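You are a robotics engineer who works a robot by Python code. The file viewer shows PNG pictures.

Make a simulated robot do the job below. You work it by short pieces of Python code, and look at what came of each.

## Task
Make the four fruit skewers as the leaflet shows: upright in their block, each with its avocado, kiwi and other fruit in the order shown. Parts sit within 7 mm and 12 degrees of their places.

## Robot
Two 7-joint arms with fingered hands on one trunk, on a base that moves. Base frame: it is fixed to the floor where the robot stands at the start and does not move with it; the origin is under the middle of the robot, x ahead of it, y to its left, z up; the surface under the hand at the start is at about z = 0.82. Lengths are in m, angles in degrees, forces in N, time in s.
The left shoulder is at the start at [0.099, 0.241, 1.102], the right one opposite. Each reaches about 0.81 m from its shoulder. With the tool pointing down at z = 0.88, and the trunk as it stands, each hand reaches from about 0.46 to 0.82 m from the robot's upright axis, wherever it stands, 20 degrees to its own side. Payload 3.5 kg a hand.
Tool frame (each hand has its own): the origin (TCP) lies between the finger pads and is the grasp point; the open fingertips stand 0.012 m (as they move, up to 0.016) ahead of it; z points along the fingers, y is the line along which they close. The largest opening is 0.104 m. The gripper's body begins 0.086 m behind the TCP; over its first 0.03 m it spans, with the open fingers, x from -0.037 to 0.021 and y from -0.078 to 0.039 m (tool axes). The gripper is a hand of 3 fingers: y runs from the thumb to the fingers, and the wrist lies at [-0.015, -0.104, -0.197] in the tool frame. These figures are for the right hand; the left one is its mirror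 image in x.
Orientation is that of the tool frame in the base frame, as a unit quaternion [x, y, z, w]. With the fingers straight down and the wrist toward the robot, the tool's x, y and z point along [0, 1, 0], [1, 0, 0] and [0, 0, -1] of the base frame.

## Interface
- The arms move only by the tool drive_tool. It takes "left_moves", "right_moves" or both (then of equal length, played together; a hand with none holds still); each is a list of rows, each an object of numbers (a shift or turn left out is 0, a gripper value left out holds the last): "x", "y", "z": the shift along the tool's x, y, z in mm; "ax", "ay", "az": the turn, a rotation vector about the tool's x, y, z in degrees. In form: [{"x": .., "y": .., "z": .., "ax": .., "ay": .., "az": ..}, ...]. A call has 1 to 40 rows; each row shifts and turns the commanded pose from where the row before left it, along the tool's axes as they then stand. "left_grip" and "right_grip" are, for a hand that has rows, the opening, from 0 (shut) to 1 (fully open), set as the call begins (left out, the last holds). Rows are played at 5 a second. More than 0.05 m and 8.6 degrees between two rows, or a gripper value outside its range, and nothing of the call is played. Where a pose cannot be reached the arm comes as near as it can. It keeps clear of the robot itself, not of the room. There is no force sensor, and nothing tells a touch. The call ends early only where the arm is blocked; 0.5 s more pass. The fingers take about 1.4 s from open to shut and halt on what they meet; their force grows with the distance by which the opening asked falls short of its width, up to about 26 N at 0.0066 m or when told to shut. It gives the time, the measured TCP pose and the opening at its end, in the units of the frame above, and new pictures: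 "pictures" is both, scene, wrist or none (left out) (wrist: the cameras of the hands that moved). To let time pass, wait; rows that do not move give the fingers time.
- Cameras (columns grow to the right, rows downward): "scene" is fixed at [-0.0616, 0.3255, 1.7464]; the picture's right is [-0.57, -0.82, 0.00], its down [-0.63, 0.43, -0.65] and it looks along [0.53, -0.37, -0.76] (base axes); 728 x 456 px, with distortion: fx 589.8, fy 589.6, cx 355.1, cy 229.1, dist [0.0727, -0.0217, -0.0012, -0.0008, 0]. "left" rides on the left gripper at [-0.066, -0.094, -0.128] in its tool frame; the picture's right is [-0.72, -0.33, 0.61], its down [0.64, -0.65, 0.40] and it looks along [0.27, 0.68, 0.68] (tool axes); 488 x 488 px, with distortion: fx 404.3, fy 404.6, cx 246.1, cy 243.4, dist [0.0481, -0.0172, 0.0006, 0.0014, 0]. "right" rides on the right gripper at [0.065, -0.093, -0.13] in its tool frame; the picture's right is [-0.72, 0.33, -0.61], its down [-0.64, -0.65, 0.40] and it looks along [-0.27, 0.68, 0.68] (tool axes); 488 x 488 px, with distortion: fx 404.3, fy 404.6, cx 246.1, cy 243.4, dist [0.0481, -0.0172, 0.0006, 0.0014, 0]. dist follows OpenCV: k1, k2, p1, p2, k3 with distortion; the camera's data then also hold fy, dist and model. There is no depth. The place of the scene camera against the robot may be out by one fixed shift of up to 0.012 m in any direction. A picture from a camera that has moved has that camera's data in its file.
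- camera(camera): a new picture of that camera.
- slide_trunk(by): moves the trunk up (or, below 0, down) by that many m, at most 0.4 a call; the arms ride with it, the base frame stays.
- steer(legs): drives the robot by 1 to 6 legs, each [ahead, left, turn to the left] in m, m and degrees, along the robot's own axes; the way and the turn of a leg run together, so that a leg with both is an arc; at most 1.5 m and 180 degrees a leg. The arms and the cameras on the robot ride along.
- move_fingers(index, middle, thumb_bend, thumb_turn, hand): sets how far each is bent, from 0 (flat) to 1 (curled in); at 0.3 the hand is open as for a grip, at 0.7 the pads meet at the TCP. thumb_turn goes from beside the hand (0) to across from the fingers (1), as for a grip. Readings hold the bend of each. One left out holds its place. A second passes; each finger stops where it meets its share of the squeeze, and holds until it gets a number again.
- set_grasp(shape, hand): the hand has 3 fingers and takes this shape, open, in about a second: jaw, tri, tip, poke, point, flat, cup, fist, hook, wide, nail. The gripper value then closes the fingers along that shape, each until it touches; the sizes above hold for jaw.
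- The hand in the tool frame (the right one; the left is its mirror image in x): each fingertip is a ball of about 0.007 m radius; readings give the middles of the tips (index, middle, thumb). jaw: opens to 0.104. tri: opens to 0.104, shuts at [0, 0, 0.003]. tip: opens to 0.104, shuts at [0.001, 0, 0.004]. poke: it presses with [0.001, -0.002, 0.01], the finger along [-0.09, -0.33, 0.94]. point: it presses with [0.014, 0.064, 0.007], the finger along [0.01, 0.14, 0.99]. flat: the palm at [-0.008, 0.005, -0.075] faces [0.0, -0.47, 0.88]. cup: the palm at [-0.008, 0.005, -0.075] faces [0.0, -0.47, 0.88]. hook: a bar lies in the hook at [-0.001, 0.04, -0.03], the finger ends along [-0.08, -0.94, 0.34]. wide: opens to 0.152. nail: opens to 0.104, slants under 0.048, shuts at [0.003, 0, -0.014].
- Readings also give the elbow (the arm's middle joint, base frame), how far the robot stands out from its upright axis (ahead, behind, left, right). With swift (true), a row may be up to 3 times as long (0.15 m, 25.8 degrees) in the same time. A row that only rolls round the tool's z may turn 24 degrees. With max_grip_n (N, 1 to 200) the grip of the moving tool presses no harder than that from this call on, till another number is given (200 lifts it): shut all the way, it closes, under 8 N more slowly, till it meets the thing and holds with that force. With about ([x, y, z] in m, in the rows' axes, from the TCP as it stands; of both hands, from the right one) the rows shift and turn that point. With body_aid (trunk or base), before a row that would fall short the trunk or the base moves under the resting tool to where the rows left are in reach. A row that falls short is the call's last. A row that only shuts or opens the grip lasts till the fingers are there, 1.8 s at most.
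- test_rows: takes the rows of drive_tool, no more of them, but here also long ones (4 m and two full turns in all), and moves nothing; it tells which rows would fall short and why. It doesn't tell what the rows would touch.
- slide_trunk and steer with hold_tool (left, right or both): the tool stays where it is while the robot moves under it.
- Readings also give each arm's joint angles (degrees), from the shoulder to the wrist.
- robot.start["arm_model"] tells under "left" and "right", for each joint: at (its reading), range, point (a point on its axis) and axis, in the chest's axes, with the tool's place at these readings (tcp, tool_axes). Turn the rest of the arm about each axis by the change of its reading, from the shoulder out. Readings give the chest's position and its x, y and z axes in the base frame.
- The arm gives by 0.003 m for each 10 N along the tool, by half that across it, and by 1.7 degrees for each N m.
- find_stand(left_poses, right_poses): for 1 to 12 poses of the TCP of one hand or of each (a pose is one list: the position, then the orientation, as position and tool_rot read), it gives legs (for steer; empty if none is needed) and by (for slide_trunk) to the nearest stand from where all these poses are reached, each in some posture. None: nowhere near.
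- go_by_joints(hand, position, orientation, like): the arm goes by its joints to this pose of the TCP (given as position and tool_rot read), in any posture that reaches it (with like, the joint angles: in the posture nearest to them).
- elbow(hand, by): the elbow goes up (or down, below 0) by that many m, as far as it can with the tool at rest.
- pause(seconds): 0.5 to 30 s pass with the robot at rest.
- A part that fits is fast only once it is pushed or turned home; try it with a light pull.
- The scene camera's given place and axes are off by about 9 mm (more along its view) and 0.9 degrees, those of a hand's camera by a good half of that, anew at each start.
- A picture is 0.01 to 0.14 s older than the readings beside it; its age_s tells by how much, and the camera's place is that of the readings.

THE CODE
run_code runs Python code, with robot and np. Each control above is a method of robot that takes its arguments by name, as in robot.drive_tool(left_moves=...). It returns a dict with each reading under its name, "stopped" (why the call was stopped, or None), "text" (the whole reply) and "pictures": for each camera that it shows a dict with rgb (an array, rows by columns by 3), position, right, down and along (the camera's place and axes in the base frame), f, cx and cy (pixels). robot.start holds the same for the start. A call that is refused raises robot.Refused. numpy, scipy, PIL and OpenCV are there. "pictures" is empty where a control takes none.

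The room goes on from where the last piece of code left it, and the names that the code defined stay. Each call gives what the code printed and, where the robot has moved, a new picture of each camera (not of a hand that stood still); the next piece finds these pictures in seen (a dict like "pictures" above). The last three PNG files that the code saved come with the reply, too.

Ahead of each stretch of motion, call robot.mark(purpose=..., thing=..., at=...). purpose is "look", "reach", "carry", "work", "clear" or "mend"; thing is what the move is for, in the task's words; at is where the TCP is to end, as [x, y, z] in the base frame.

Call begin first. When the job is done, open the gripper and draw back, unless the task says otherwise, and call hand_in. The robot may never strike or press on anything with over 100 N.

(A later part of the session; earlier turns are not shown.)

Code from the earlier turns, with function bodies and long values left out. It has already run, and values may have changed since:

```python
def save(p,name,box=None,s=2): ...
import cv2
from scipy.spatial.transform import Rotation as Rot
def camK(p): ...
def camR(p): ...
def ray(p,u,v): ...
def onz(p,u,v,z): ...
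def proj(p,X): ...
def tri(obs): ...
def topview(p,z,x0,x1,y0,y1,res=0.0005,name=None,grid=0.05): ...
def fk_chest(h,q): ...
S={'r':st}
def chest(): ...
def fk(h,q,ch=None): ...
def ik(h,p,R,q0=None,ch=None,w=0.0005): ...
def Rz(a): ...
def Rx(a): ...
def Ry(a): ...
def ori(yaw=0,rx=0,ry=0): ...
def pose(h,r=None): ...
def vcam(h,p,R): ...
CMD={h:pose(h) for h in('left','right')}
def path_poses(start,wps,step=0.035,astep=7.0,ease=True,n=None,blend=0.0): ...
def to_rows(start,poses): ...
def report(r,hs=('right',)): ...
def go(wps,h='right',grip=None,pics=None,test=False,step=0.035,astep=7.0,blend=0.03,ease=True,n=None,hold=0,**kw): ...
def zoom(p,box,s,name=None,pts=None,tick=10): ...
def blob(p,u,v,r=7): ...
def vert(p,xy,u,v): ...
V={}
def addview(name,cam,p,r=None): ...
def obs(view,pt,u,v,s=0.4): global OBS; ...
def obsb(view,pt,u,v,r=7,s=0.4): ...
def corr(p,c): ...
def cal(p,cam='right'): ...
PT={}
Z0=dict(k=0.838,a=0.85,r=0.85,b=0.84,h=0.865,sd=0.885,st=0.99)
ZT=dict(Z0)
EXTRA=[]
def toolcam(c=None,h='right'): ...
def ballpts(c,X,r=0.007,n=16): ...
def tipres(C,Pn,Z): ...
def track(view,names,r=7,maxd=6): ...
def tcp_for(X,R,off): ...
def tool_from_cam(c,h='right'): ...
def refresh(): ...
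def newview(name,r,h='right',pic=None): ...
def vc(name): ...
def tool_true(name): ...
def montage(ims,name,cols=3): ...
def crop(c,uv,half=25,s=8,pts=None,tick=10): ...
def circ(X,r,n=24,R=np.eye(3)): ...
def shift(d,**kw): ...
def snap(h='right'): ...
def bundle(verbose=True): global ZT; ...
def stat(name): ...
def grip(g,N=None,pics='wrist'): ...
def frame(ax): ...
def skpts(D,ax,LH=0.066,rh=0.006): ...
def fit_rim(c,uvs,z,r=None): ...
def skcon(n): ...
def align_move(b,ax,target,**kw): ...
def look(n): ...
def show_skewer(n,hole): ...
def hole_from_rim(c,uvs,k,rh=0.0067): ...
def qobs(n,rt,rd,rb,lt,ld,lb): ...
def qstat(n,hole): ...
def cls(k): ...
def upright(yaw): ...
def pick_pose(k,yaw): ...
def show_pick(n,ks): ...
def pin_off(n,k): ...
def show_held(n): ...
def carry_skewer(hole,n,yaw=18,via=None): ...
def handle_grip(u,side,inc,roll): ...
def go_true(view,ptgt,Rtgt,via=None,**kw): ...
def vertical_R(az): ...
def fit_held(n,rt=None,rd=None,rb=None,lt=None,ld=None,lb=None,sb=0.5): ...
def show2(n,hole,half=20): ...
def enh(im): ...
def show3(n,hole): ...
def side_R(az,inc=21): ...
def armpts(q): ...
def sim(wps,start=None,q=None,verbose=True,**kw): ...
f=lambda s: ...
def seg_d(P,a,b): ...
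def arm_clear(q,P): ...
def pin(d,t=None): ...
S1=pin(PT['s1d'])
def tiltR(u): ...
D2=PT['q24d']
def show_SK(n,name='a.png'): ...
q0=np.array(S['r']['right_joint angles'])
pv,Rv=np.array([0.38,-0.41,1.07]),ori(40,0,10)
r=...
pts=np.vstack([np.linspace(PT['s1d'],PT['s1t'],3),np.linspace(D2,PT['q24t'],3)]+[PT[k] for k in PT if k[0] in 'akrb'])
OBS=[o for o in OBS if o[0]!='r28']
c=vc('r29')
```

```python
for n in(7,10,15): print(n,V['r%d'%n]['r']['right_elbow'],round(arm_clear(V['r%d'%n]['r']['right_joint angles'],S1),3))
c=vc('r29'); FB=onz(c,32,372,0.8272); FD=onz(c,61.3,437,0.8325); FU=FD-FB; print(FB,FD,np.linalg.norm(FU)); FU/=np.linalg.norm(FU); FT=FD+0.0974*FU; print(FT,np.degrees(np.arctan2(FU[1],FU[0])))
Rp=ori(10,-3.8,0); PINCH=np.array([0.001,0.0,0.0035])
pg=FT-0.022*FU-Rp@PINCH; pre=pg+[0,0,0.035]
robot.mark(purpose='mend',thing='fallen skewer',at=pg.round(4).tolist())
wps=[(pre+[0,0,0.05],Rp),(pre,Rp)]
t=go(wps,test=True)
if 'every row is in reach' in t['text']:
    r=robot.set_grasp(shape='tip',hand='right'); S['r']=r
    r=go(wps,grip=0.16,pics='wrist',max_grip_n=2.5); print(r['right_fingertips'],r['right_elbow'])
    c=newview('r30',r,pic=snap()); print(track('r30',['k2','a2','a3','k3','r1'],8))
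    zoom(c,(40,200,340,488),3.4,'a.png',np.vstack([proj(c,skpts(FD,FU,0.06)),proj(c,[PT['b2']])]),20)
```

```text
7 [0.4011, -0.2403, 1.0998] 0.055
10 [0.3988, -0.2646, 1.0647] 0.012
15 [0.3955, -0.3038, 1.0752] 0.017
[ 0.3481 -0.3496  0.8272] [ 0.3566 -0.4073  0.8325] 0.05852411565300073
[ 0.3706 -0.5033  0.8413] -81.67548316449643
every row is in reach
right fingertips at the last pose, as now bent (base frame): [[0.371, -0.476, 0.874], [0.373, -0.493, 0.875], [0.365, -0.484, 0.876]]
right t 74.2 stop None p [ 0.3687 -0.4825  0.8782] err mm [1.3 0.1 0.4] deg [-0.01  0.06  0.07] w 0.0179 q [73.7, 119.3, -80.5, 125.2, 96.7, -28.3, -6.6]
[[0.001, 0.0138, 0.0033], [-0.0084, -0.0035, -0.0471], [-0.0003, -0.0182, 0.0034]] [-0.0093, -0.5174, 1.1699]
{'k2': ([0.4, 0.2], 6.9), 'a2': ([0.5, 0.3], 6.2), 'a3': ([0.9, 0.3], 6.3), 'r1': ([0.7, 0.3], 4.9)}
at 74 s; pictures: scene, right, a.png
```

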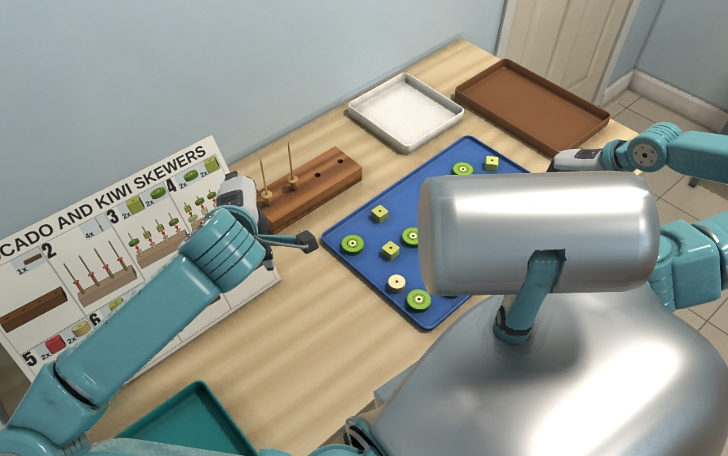

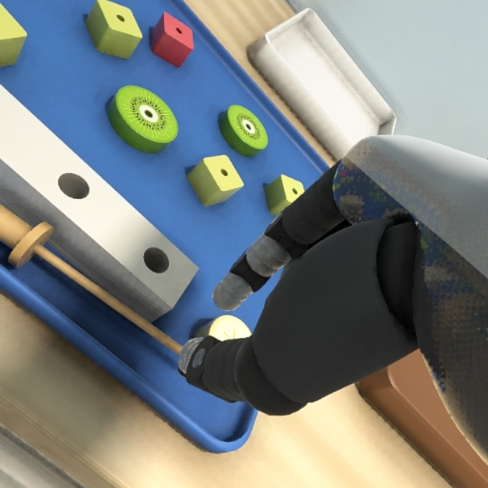

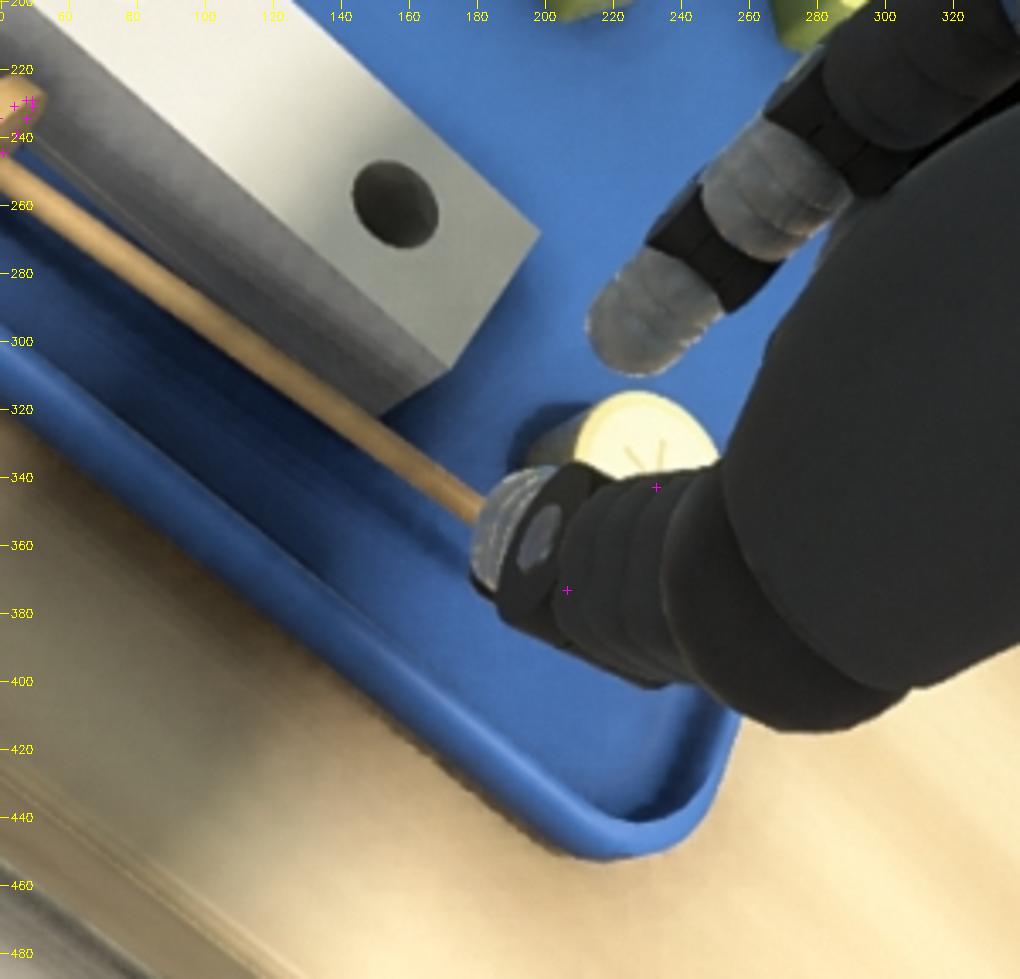

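```python
def line_centres(c,A,B,ts,half=9):
    """centre of a wooden pin against its background along the predicted segment A-B"""
    im=np.asarray(c['rgb']).astype(np.float32); wood=im[...,0]-im[...,2]; out=[]
    a,b=proj(c,A),proj(c,B); d=(b-a)/np.linalg.norm(b-a); n=np.array([-d[1],d[0]]); s=np.arange(-half,half+.01,0.25)
    for t in ts:
        m=proj(c,A+(B-A)*t); prof=0
        for k in(-2,-1,0,1,2):
            P=(m+k*d+np.outer(s,n)).astype(np.float32); prof=prof+cv2.remap(wood,P[:,:1].copy(),P[:,1:].copy(),cv2.INTER_LINEAR).ravel()/5
        i=np.argmax(prof); e=[]
        for sg in(-1,1):
            bg=prof[:3].mean() if sg<0 else prof[-3:].mean(); th=bg+0.45*(prof[i]-bg); j=i
            while 0<j<len(s)-1 and prof[j]>th: j+=sg
            e.append(s[j])
        out.append((m+n*np.mean(e),np.mean(e),e[1]-e[0]))
    return out
c=vc('r30'); c29=vc('r29')
L30=line_centres(c,FD,FT,[0.15,0.3,0.45,0.6,0.7]); L29=line_centres(c29,FD,FT,[0.12,0.22,0.32],6)
print([(np.round(a,1),round(b,1),w) for a,b,w in L30]); print([(np.round(a,1),round(b,1),w) for a,b,w in L29])
montage([crop(c,(33,245),28,7,proj(c,np.vstack([FD,circ(FD,0.0109,12,frame(FU+[0.3,0,0]*np.zeros(3)))]))),crop(c,(156,260),20,9.8),crop(c,(73,186),20,9.8)],'a.png')
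```

```text
[(array([ 62.2, 266. ]), np.float64(-3.1), np.float64(9.25)), (array([ 89.8, 285.9]), np.float64(-2.9), np.float64(9.25)), (array([116.4, 305.2]), np.float64(-2.6), np.float64(9.25)), (array([142.2, 323.8]), np.float64(-2.6), np.float64(9.25)), (array([159.2, 335.5]), np.float64(-3.0), np.float64(9.0))]
[(array([ 67.5, 450.9]), np.float64(0.0), np.float64(6.5)), (array([ 72.9, 462.7]), np.float64(-0.1), np.float64(6.75)), (array([ 78.3, 474.8]), np.float64(-0.1), np.float64(6.75))]
at 74 s; pictures: a.png
```

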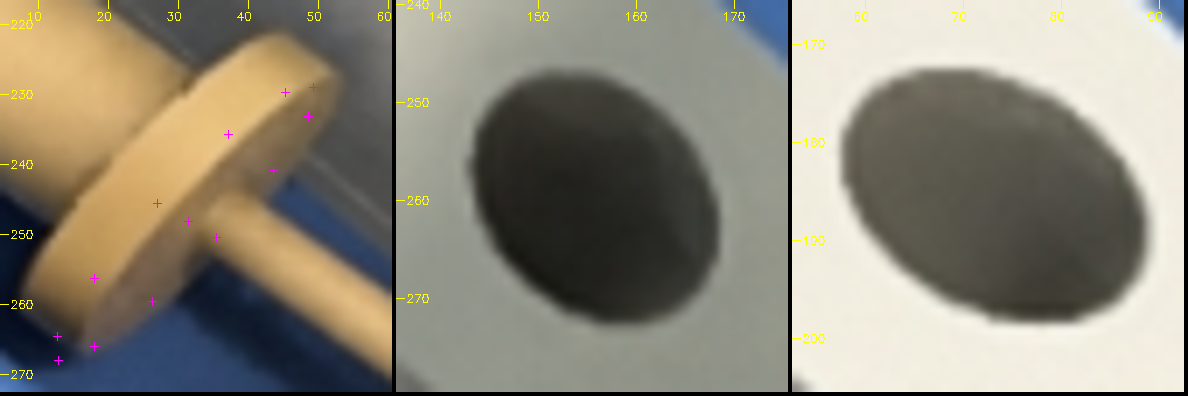

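```python
Z0['o']=0.85
for v,k,uv in(('r30','o4',(155.9,259.6)),('r30','o3',(73.4,185.3)),('r29','o4',(120.8,467.2)),('r29','o3',(95.7,406.1)),('r24','o3',(118.7,408.7)),('r24','o4',(142.1,469.4))):
    obs(v,k,*uv,0.4); PT.setdefault(k,onz(vc(v),*uv,0.85))
PT['q30d']=FD.copy(); PT['q30t']=FT.copy(); PT['q30b']=FD-0.06*FU
obs('r30','q30d',34.5,246.3,0.7); obs('r29','q30d',61.3,437,0.7); obs('r29','q30b',31.5,371,1.2)
PT['q30p']=FD+0.06*FU; obs('r30','q30p',*L30[3][0],0.4); PT['q30q']=FD+0.03*FU; obs('r29','q30q',*L29[2][0],0.4)
EXTRA.append(skcon('q30')); EXTRA.append(lambda C,Pn,Z:np.r_[(np.linalg.norm(Pn['q30d']-Pn['q30b'])-0.060)/0.0005,np.cross(Pn['q30t']-Pn['q30d'],Pn['q30p']-Pn['q30d'])/0.0975/0.0001,np.cross(Pn['q30t']-Pn['q30d'],Pn['q30q']-Pn['q30d'])/0.0975/0.0001,(Pn['q30d'][2]-Pn['q30b'][2]-0.0053)/0.0004])
bundle(); p,R=stat('r30')
FD,FT=PT['q30d'],PT['q30t']; FU=(FT-FD)/np.linalg.norm(FT-FD); print(FD,FT,PT['q30b'],'pinch',FT-0.022*FU)
c=vc('r30'); print('rim',onz(c,150,403,0.831),onz(c,200,440,0.831),'holder corner',onz(c,172,308.5,ZT['o']))
```

```text
Traceback (most recent call last):
  File "code76", line 9, in <module>
    bundle(); p,R=stat('r30')
    ~~~~~~^^
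  File "code20", line 36, in bundle
    s=least_squares(f,x0,x_scale=0.001,loss='soft_l1',f_scale=2.0,max_nfev=15,ftol=1e-4)
  File "code20", line 34, in f
    for e in EXTRA: out.append(np.atleast_1d(e(C,Pn,Z)))
                                             ~^^^^^^^^
  File "code26", line 15, in e
    t,d,b=[Pn[n+k] for k in 'tdb']; ax=(t-d)/np.linalg.norm(t-d)
           ~~^^^^^
KeyError: 'q30t'
at 74 s; pictures: none, as the robot has not moved
```

```python
obs('r30','q30t',*proj(vc('r30'),FT),50)
bundle(); p,R=stat('r30')
FD,FT=PT['q30d'],PT['q30t']; FU=(FT-FD)/np.linalg.norm(FT-FD); print(FD,FT,PT['q30b'],'pinch',FT-0.022*FU)
c=vc('r30'); print('rim',onz(c,150,403,0.831),onz(c,200,440,0.831),'holder corner',onz(c,172,308.5,ZT['o']))
```

```text
right [6.6 2.  1. ] [-0.06  0.34 -0.43] +- [0.4 0.4 0.5] [0.06 0.07 0.07]
{'a': 0.8449, 'b': 0.8409, 'h': 0.86, 'k': 0.837, 'o': 0.8501, 'r': 0.845, 'sd': 0.8901, 'st': 0.9877, 'zd': 0.8899, 'zt': 0.9872} cost 73.9 n 305
big [('r16', 'q16b', [1.6, -1.3]), ('r18', 'q18b', [1.5, -0.7]), ('r25', 'q24t', [-2.3, -1.5]), ('r30', 'q30t', [4.3, 0.2])]
r30 true [ 0.3685 -0.4826  0.8787] true-cmd mm [1.1 0.  0.9] [-0.05 -0.07  0.06]
[ 0.3562 -0.4078  0.8355] [ 0.3703 -0.504   0.8442] [ 0.3475 -0.3489  0.8302] pinch [ 0.3671 -0.4823  0.8422]
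rim [ 0.346  -0.4925  0.831 ] [ 0.3507 -0.5226  0.831 ] holder corner [ 0.3752 -0.4684  0.8501]
at 74 s; pictures: none, as the robot has not moved
```

```python
pg=FT-0.022*FU-Rp@np.array([0.001,-0.001,0.0035])
r=go_true('r30',pg,Rp,step=0.012,grip=0.125,pics='wrist'); print(r['right_fingertips'])
c=newview('r31',r,pic=snap()); print(track('r31',['k2','a2','k1','a1','r1'],9))
L=line_centres(c,FD,FT,[0.15,0.3,0.45,0.55],11); print([(np.round(a,1),round(b,1),w) for a,b,w in L])
zoom(c,(40,180,340,440),3.8,'a.png',np.vstack([proj(c,skpts(FD,FU,0.06)),proj(c,[PT['o4'],FT-0.022*FU])]+[ballpts(toolcam(),X) for X in r['right_fingertips'][::2]]),20)
```

```text
right t 75.6 stop None p [ 0.3676 -0.4825  0.8446] err mm [ 0.6  0.7 -0.3] deg [0.01 0.08 0.13] w 0.0111 q [71.5, 116.7, -85.2, 123.8, 92.1, -22.3, -4.9]
[[0.001, 0.0138, 0.0033], [-0.0099, -0.0041, -0.048], [-0.0005, -0.0128, 0.0035]]
{'k2': ([-1.4, 0.3], 6.8), 'a2': ([-1.4, 0.5], 6.1), 'k1': ([-1.2, 0.6], 4.1)}
[(array([ 95.1, 232.1]), np.float64(0.9), np.float64(10.75)), (array([126. , 255.3]), np.float64(1.0), np.float64(10.5)), (array([155.5, 277.8]), np.float64(1.2), np.float64(10.5)), (array([174.6, 292.3]), np.float64(1.4), np.float64(10.25))]
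at 76 s; pictures: scene, right, a.png
```

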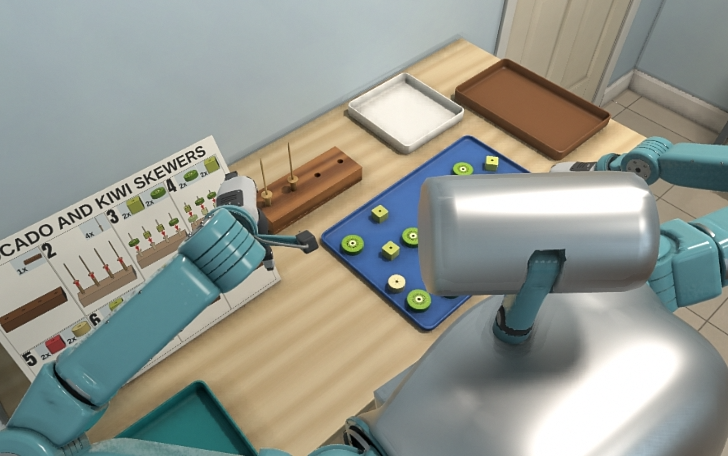

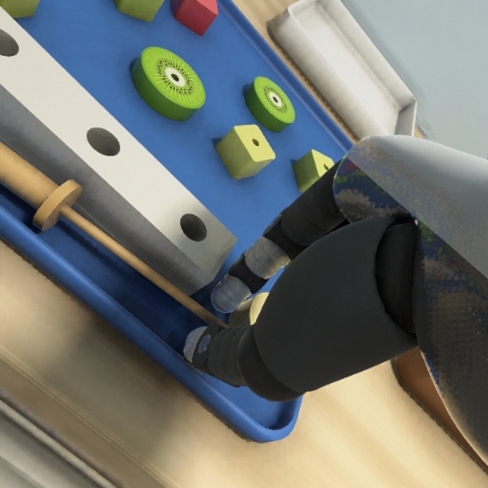

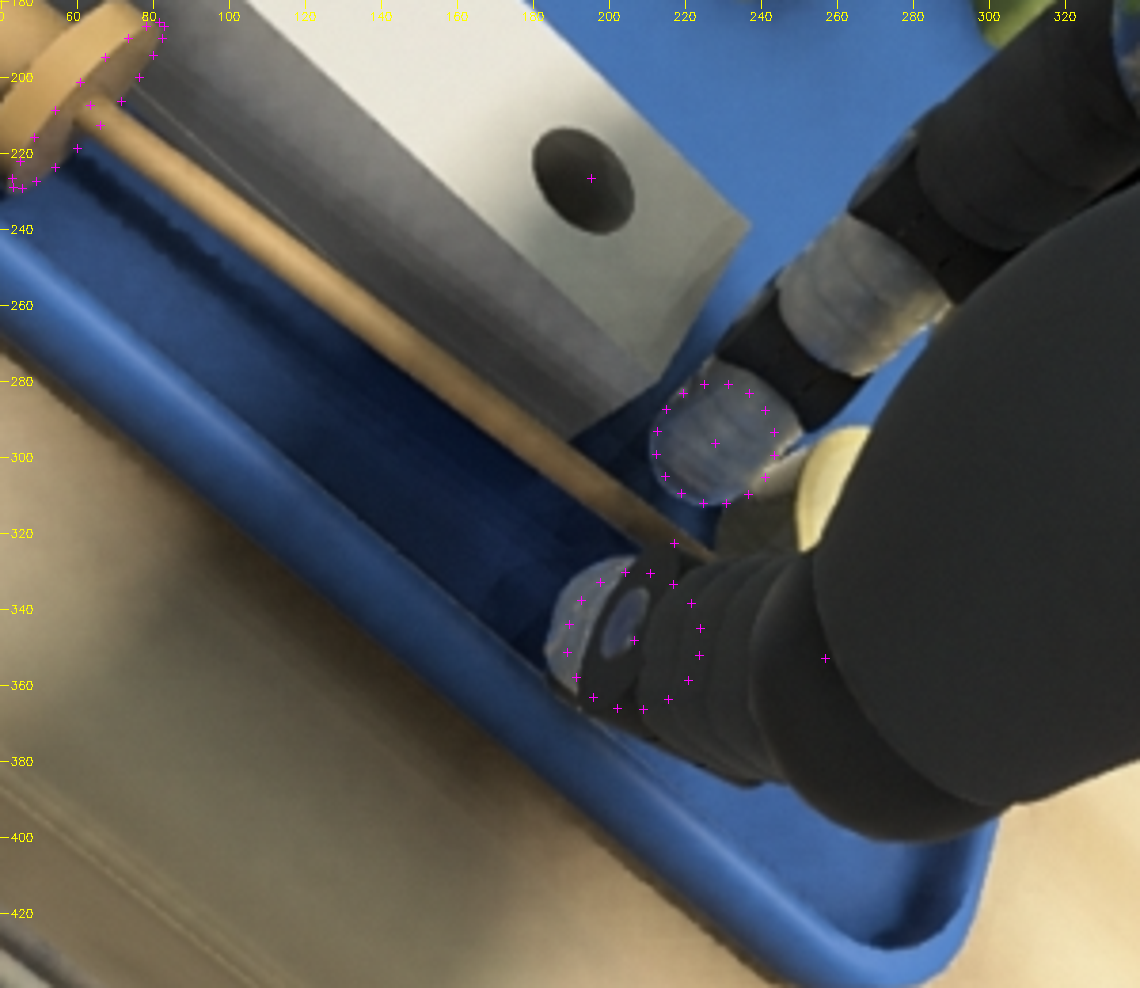

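```python
obs('r31','o4',193.3,227.2,0.4); obs('r31','q30d',62.3,207.7,0.7)
bundle(); p,R=stat('r31')
FD,FT=PT['q30d'],PT['q30t']; FU=(FT-FD)/np.linalg.norm(FT-FD); print('pinch point in tool',R.T@(FT-0.022*FU-p),R.T@FU)
c=vc('r31'); print([(round(b,1),w) for a,b,w in line_centres(c,FD,FT,[0.15,0.3,0.45,0.55],11)])
```

```text
right [6.6 2.  1.1] [-0.06  0.35 -0.43] +- [0.4 0.4 0.5] [0.06 0.07 0.06]
{'a': 0.8448, 'b': 0.8408, 'h': 0.8599, 'k': 0.8369, 'o': 0.85, 'r': 0.8449, 'sd': 0.89, 'st': 0.9876, 'zd': 0.8898, 'zt': 0.9872} cost 74.7 n 310
big [('r16', 'q16b', [1.6, -1.3]), ('r18', 'q18b', [1.5, -0.7]), ('r25', 'q24t', [-2.3, -1.5]), ('r30', 'q30t', [4.7, 0.6])]
r31 true [ 0.3682 -0.483   0.8456] true-cmd mm [1.2 0.3 0.7] [ 0.16 -0.06  0.08]
pinch point in tool [ 0.0007 -0.0013  0.0032] [-0.9953 -0.0242 -0.0938]
[(np.float64(-0.2), np.float64(10.5)), (np.float64(-0.2), np.float64(10.5)), (np.float64(0.0), np.float64(10.5)), (np.float64(0.1), np.float64(10.25))]
at 76 s; pictures: none, as the robot has not moved
```

```python
r=grip(0,2.5)
c=newview('r32',r,pic=snap()); track('r32',['k2','a2','k1'],9)
zoom(c,(40,180,340,440),3.8,'a.png',np.vstack([proj(c,skpts(FD,FU,0.06)),proj(c,[PT['o4'],FT-0.022*FU])]+[ballpts(toolcam(),X) for X in r['right_fingertips'][::2]]),20)
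print([(np.round(a,1),round(b,1),w) for a,b,w in line_centres(c,FD,FT,[0.15,0.3,0.45,0.55],11)])
```

```text
right t 76.9 stop None p [ 0.3673 -0.4825  0.8441] err mm [ 0.3  0.7 -0.8] deg [0.01 0.08 0.13] w 0.0 q [71.4, 116.7, -85.3, 123.8, 92.1, -22.3, -4.9]
tips [[0.0006, 0.007, 0.0053], [-0.0096, -0.0043, -0.0515], [0.0008, -0.0075, 0.0033]] [0.66, 0.96, 0.7, 1.0]
[(array([ 93.9, 234.7]), np.float64(5.4), np.float64(9.25)), (array([125.7, 256.8]), np.float64(3.9), np.float64(10.25)), (array([155.9, 278.4]), np.float64(3.0), np.float64(10.5)), (array([175.6, 292.2]), np.float64(2.1), np.float64(10.25))]
at 77 s; pictures: scene, right, a.png
```

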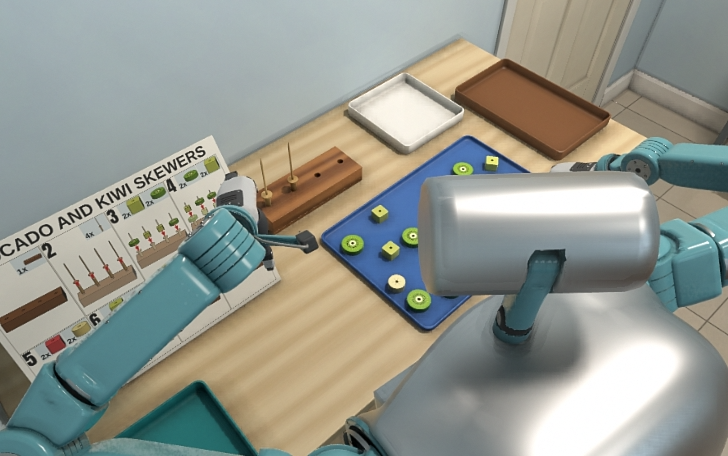

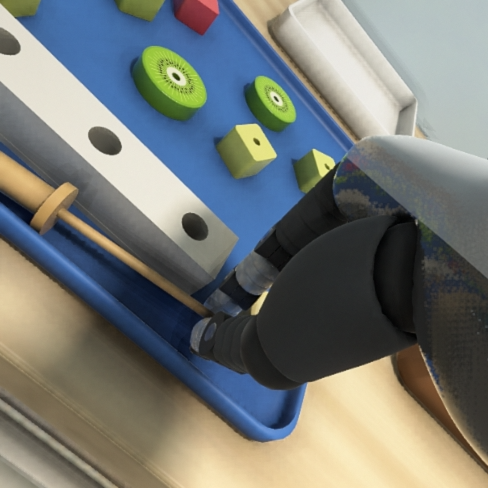

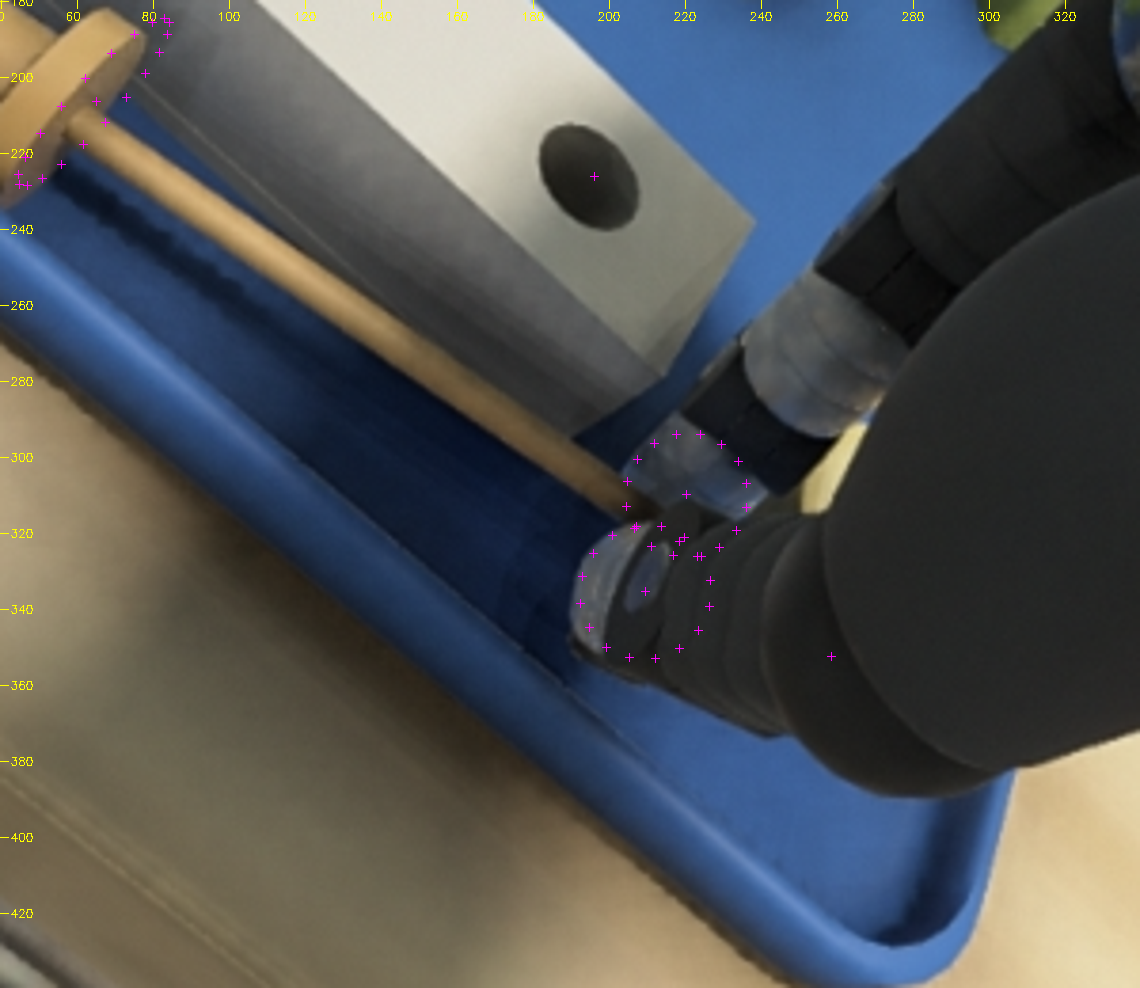

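```python
r=shift([-0.002,0.004,0.05],step=0.009,pics='wrist'); print(r['right_fingertips'])
c=newview('r33',r,pic=snap()); print(track('r33',['k2','a2','k1','r1','a3'],9))
zoom(c,(0,180,300,480),3.4,'a.png',None,20)
```

```text
right t 78.8 stop None p [ 0.3641 -0.48    0.8954] err mm [-0.9 -0.8  0.5] deg [0.01 0.08 0.13] w 0.0 q [74.4, 121.4, -77.3, 126.4, 100.1, -31.3, -7.8]
[[0.0014, 0.0058, 0.0051], [-0.0091, -0.004, -0.0527], [0.0008, -0.0075, 0.0033]]
{'k2': ([-1.8, -0.2], 6.6), 'a2': ([-1.7, -0.3], 6.1), 'k1': ([-1.5, -0.3], 4.1), 'r1': ([-1.5, -0.1], 4.9), 'a3': ([-1.7, -0.2], 6.3)}
at 79 s; pictures: scene, right, a.png
```

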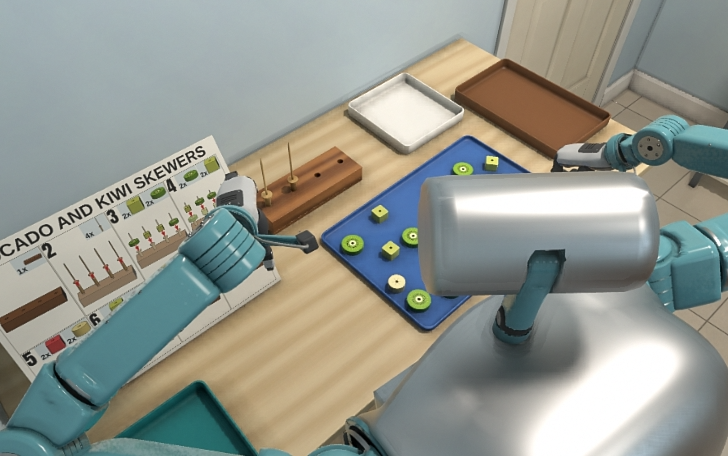

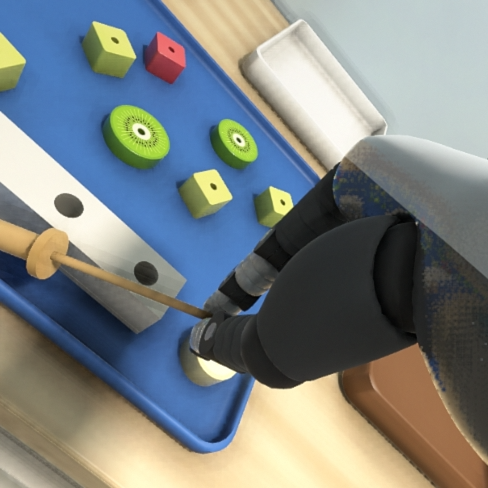

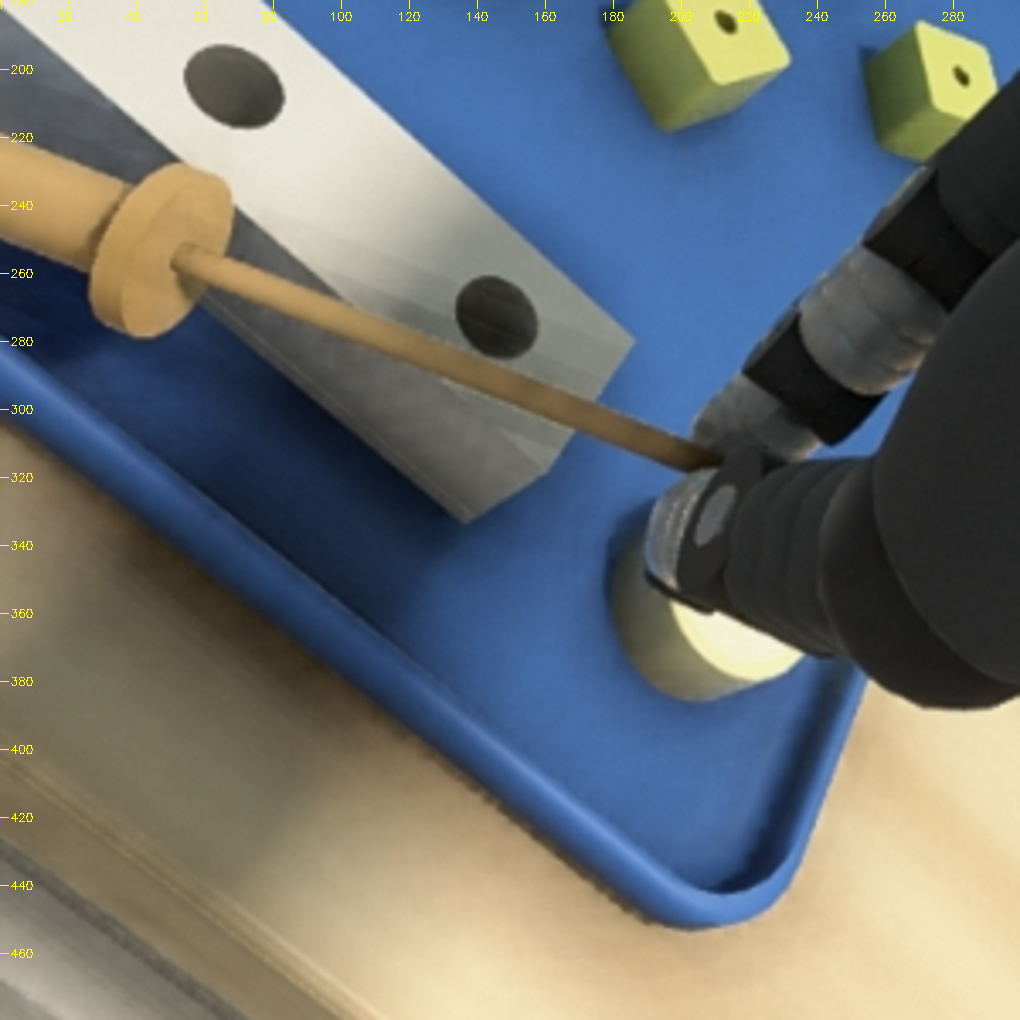

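```python
R0=CMD['right'][1]
r=go([(np.array([0.360,-0.445,0.94]),R0),(np.array([0.357,-0.418,0.965]),R0),(np.array([0.357,-0.414,1.003]),R0)],step=0.014,blend=0.015,pics='wrist'); print(r['right_fingertips'])
c=newview('r34',r,pic=snap()); print(track('r34',['k2','a2','k3','r1','a3','a5','a6'],8))
zoom(c,(90,240,290,440),5,'a.png',None,10)
```

```text
right t 82.0 stop None p [ 0.3567 -0.4138  1.0013] err mm [-0.3  0.2 -1.7] deg [0.01 0.08 0.29] w 0.0 q [75.6, 125.2, -52.0, 136.5, 106.1, -48.5, 8.2]
[[0.0026, 0.0036, 0.004], [-0.0091, -0.004, -0.0527], [-0.0001, -0.0055, 0.0022]]
{'k2': ([-1.4, 0.8], 5.6), 'a2': ([-1.3, 0.7], 5.3), 'k3': ([-1.3, 1.1], 6.2), 'r1': ([-1.4, 0.8], 4.3), 'a3': ([-1.4, 0.8], 5.3), 'a5': ([-1.5, 1.0], 7.6)}
at 82 s; pictures: scene, right, a.png
```

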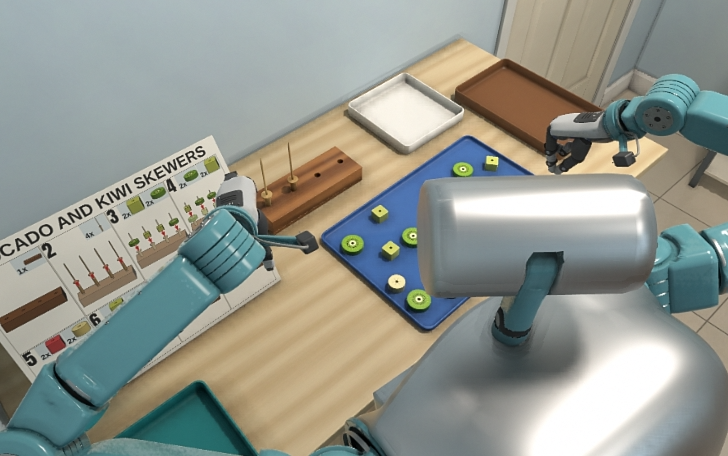

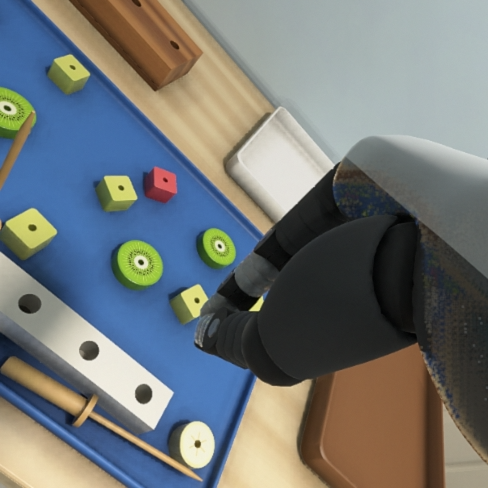

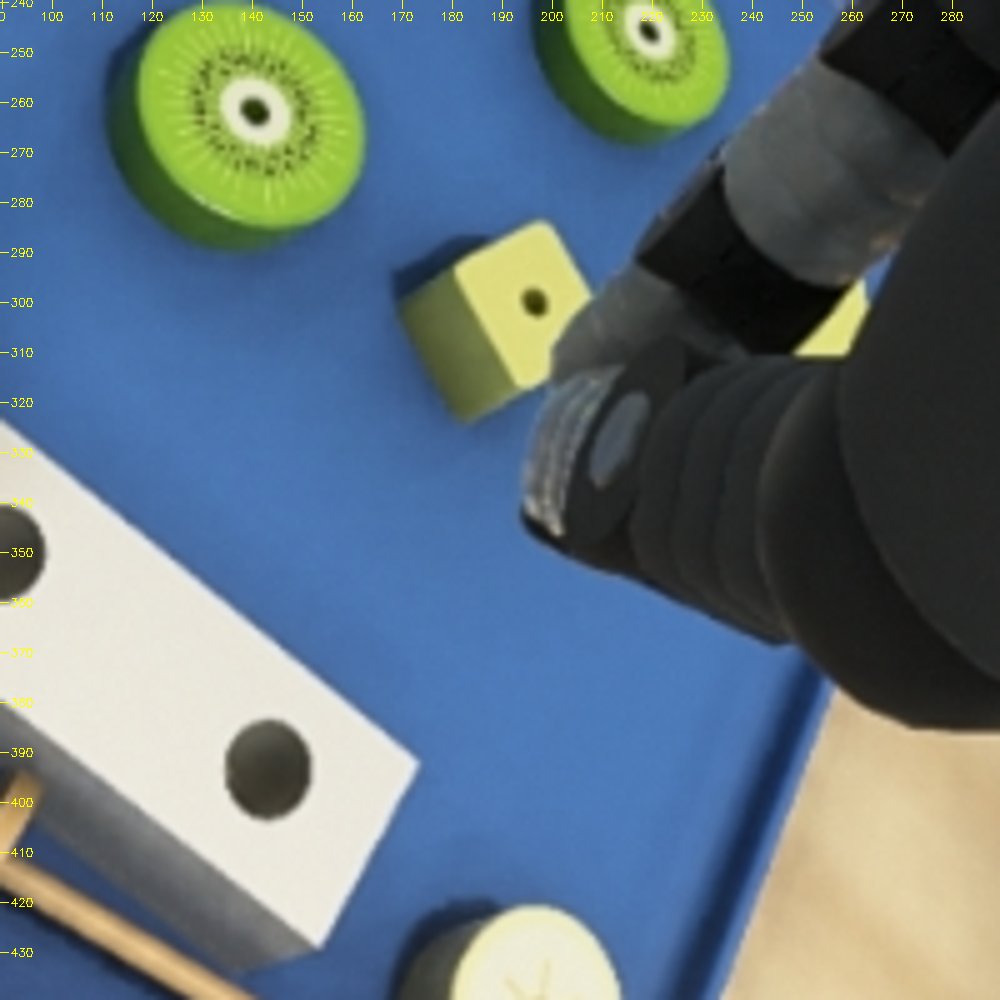

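```python
for yaw in(45,55,65):
    R=ori(yaw,0,10)
    for z in(1.01,0.935): 
        q,ep,er=ik('right',np.r_[PT['s1t'][:2],z],R); print(yaw,z,np.round(q),round(ep,1))
Rn=ori(55,0,10); NP=np.array([0.003,0,-0.012])
pre=np.r_[PT['s1t'][:2],1.008]-Rn@NP
wps=[(CMD['right'][0]+[0.005,0.03,0.012],ori(22,0,3)),(pre,Rn)]
t=go(wps,test=True)
if 'every row is in reach' in t['text']:
    robot.mark(purpose='reach',thing='skewer',at=(pre-[0,0,0.055]).round(4).tolist())
    r=robot.set_grasp(shape='nail',hand='right'); S['r']=r; print(r['right_fingertips'],r['right_bend'])
    r=go(wps,grip=0.17,pics='wrist',max_grip_n=8); print(r['right_fingertips'],r['right_bend'],r['right_elbow'])
    c=newview('r35',r,pic=snap()); print(track('r35',['k3','k4','k5','k6','a6','b1','r2','a3'],8))
    zoom(c,(150,220,330,400),6,'a.png',np.vstack([proj(c,[PT['s1t'],PT['s1d']])]+[ballpts(toolcam(),X) for X in r['right_fingertips'][::2]]),10)
```

```text
45 1.01 [ 79.  95. -45. 129. 119. -70.  -5.] 0.0
45 0.935 [ 72.  99. -55. 133. 113. -55. -12.] 0.0
55 1.01 [ 81.  91. -46. 125. 123. -75. -15.] 0.0
55 0.935 [ 72.  95. -55. 128. 118. -61. -23.] 0.0
65 1.01 [ 82.  87. -47. 121. 126. -81. -24.] 0.0
65 0.935 [ 73.  91. -55. 124. 121. -68. -32.] 0.0
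every row is in reach
right fingertips at the last pose, as now bent (base frame): [[0.371, -0.294, 0.992], [0.384, -0.312, 1.045], [0.368, -0.303, 0.994]]
[[-0.0005, 0.0492, 0.0055], [-0.009, -0.0042, -0.0468], [-0.0005, -0.0575, 0.002]] [0.35, 0.93, 0.34, 0.98]
right t 85.1 stop None p [ 0.3705 -0.2979  0.9963] err mm [-1.3  0.1  0.6] deg [ 0.22  0.04 -0.07] w 0.0208 q [72.0, 92.6, -41.2, 125.9, 122.4, -71.4, -17.2]
[[0.0027, 0.0158, -0.0133], [-0.009, -0.0042, -0.0468], [0.0015, -0.0195, -0.0147]] [0.73, 0.93, 0.5, 1.0] [0.1167, -0.5422, 1.1165]
{'k3': ([0.8, -1.7], 7.4), 'k4': ([0.3, -0.5], 3.3), 'k5': ([0.7, -1.1], 5.6), 'k6': ([0.4, -1.2], 6.8), 'a6': ([0.3, -0.6], 4.6), 'b1': ([0.5, -1.0], 5.1), 'r2': ([0.3, -1.1], 6.5), 'a3': ([-1.9, 4.6], 4.2)}
at 85 s; pictures: scene, right, a.png
```

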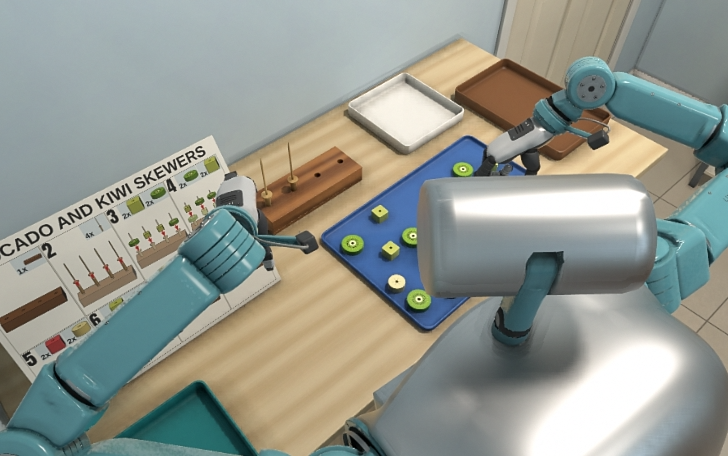

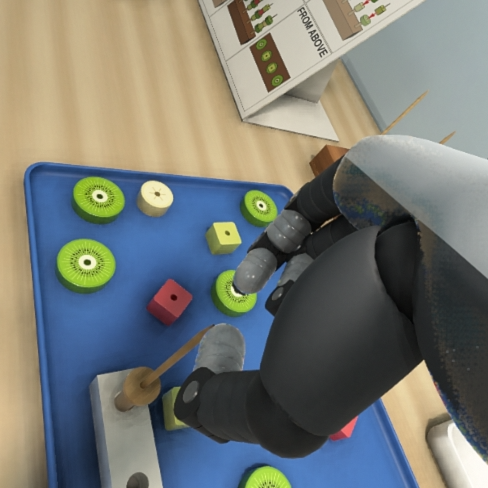

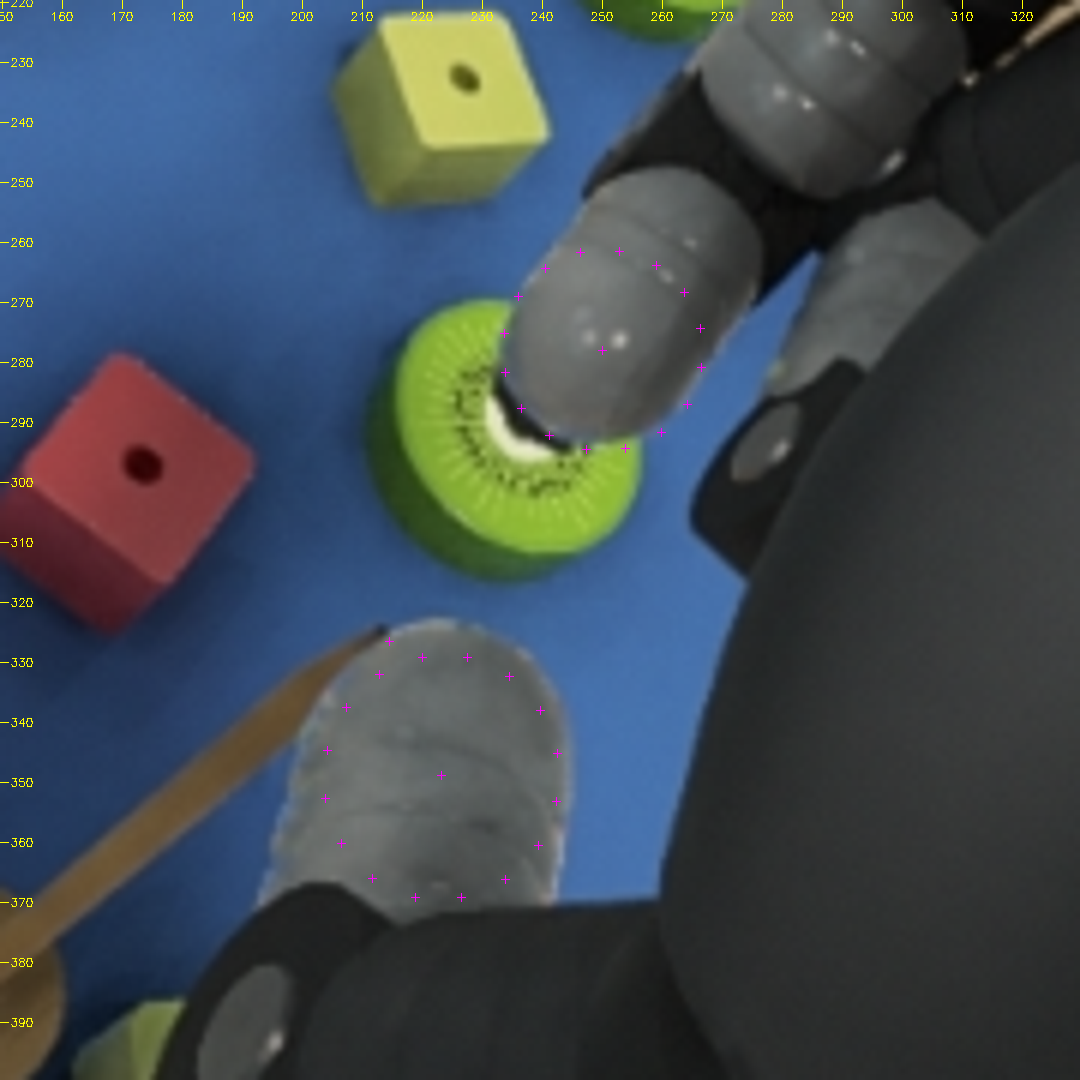

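```python
OBS=[o for o in OBS if not(o[0]=='r35' and o[1] in('a3','k3'))]
HG=np.array([-0.002,0,0.004])
p0,R0=CMD['right']
for azp,azb in((95,90),(95,100),(85,90),(85,65),(75,60)):
    Rg=side_R(azp,23); pg=PT['s1d']-[0,0,0.021]-Rg@HG; pre=pg-Rg[:,2]*0.03
    Rb=side_R(azb,23); pb=PT['h3']+[0,0,0.039+0.008]-Rb@HG
    wps=[(np.array([0.378,-0.375,0.985]),ori(35,0,30)),(pre+[0,-0.035,0.035],Rg),(pg,Rg),(pg+[0,0,0.05],Rg),(pb+[0,0,0.015],Rb),(pb-[0,0,0.028],Rb)]
    print(azp,azb); t=go(wps,test=True,step=0.045,astep=8)
    o=sim(wps,verbose=False); print(np.round(o[len(o)//2][1]),np.round(o[-1][1]),o[-1][2][3].round(3))
```

```text
95 90
right hand would fall short: row 16, 17, 18, 19, 20, 21, 22, 23 (row 16: joint 3, 5 at its end (1 is at the shoulder); short by 0.044 m and 1.0 degrees; another posture of the arm reaches the last pose; with body_aid the robot looks for a place from which the rows are in reach)
right fingertips at the last pose, as now bent (base frame): [[0.736, -0.152, 0.89], [0.716, -0.187, 0.892], [0.701, -0.153, 0.89]]
[ 109.  110. -119.  121.  159.  -39.  -22.] [ 83.  34. -83.  53. 156. -31. -10.] [ 0.351 -0.388  1.014]
95 100
right hand would fall short: row 15, 16, 17, 18, 19, 20, 21, 22 (row 15: joint 3, 5 at its end (1 is at the shoulder); short by 0.009 m and 0.0 degrees; another posture of the arm reaches the last pose; with body_aid the robot looks for a place from which the rows are in reach)
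right fingertips at the last pose, as now bent (base frame): [[0.738, -0.149, 0.89], [0.724, -0.187, 0.892], [0.704, -0.156, 0.89]]
[ 109.  110. -119.  121.  159.  -39.  -22.] [ 80.  18. -48.  22. 124. -61. -14.] [ 0.378 -0.315  1.003]
85 90
right hand would fall short: row 17, 18, 19, 20, 21, 22 (row 17: joint 3, 5 at its end (1 is at the shoulder); short by 0.027 m and 0.0 degrees; another posture of the arm reaches the last pose; with body_aid the robot looks for a place from which the rows are in reach)
right fingertips at the last pose, as now bent (base frame): [[0.735, -0.152, 0.89], [0.715, -0.187, 0.892], [0.7, -0.153, 0.89]]
[ 110.  114. -128.  125.  164.  -27.  -31.] [ 81.  34. -77.  53. 148. -32.  -6.] [ 0.348 -0.386  1.005]
85 65
right hand would fall short: row 17, 18 (row 17: joint 3, 5 at its end (1 is at the shoulder); short by 0.012 m and 1.0 degrees; another posture of the arm reaches the last pose; with body_aid the robot looks for a place from which the rows are in reach)
right fingertips at the last pose, as now bent (base frame): [[0.728, -0.157, 0.89], [0.695, -0.181, 0.892], [0.696, -0.144, 0.89]]
[ 110.  114. -129.  125.  164.  -27.  -31.] [  99.   40. -114.   83.  156.   19.   16.] [ 0.346 -0.416  1.071]
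75 60
every row is in reach
right fingertips at the last pose, as now bent (base frame): [[0.726, -0.158, 0.89], [0.691, -0.178, 0.892], [0.695, -0.141, 0.89]]
[ 111.  120. -131.  132.  163.  -16.  -31.] [ 108.   35. -130.   87.  158.   30.   28.] [ 0.359 -0.397  1.106]
at 85 s; pictures: scene
```

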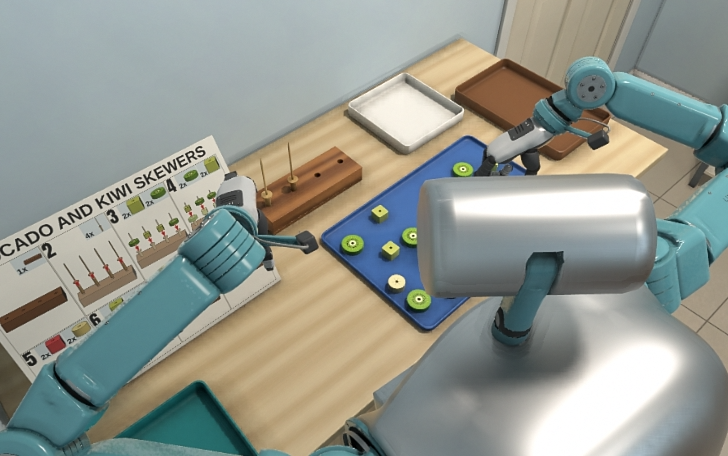

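```python
Rg=side_R(75,23); pg=PT['s1d']-[0,0,0.021]-Rg@HG; pre=pg-Rg[:,2]*0.025
robot.mark(purpose='reach',thing='skewer',at=pg.round(4).tolist())
r=go([(np.array([0.372,-0.378,0.98]),ori(32,0,30))])
r=robot.set_grasp(shape='jaw',hand='right'); S['r']=r
dp=np.array([0.0,0.0,0.001])
wps=[(pre+dp+[-0.003,-0.025,0.03],Rg),(pre+dp,Rg)]
t=go(wps,test=True)
if 'every row is in reach' in t['text']:
    r=go(wps,grip=0.3,pics='wrist',max_grip_n=8,blend=0.02); print(r['right_elbow'],r['right_fingertips'])
    c=newview('r36',r,pic=snap()); print(track('r36',['h3','h4','k3','k4','b1','a6'],7))
    ks=['s1d','s1t','t1','t2']; print([np.round(proj(c,PT[k]),1) for k in ks])
    montage([crop(c,proj(c,PT['s1d']),28,7,proj(c,np.vstack([PT['s1d'],circ(PT['s1d'],0.0109,12)])))]+[crop(c,proj(c,PT[k]),14,14,[proj(c,PT[k])],5) for k in ks[1:]],'a.png')
```

```text
right t 86.7 stop None p [ 0.3714 -0.3794  0.9808] err mm [-0.6 -1.4  0.8] deg [ 0.19 -0.03  0.01] w 0.0179 q [67.3, 105.2, -53.8, 110.3, 140.7, -66.3, -23.7]
every row is in reach
right fingertips at the last pose, as now bent (base frame): [[0.419, -0.332, 0.887], [0.419, -0.339, 0.871], [0.308, -0.306, 0.882]]
right t 90.4 stop None p [ 0.3637 -0.3239  0.8848] err mm [-0.3 -1.3  1.6] deg [0.14 0.05 0.03] w 0.0307 q [112.7, 122.8, -130.4, 128.5, 157.2, -22.2, -24.7]
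[-0.0424, -0.5048, 1.0548] [[0.0048, 0.0212, 0.0045], [-0.0107, 0.0216, 0.0039], [0.0005, -0.0246, 0.0038]]
{'h3': ([0.8, 0.5], 5.1), 'h4': ([0.9, 0.4], 5.1), 'k3': ([-2.8, 4.0], 9.9), 'k4': ([-0.1, 1.0], 2.9), 'a6': ([-0.3, 1.2], 4.3)}
[array([168.6, 312.1]), array([  8.9, 108. ]), array([ -7.6, 106.3]), array([35.1, 83.1])]
at 90 s; pictures: scene, right, a.png
```

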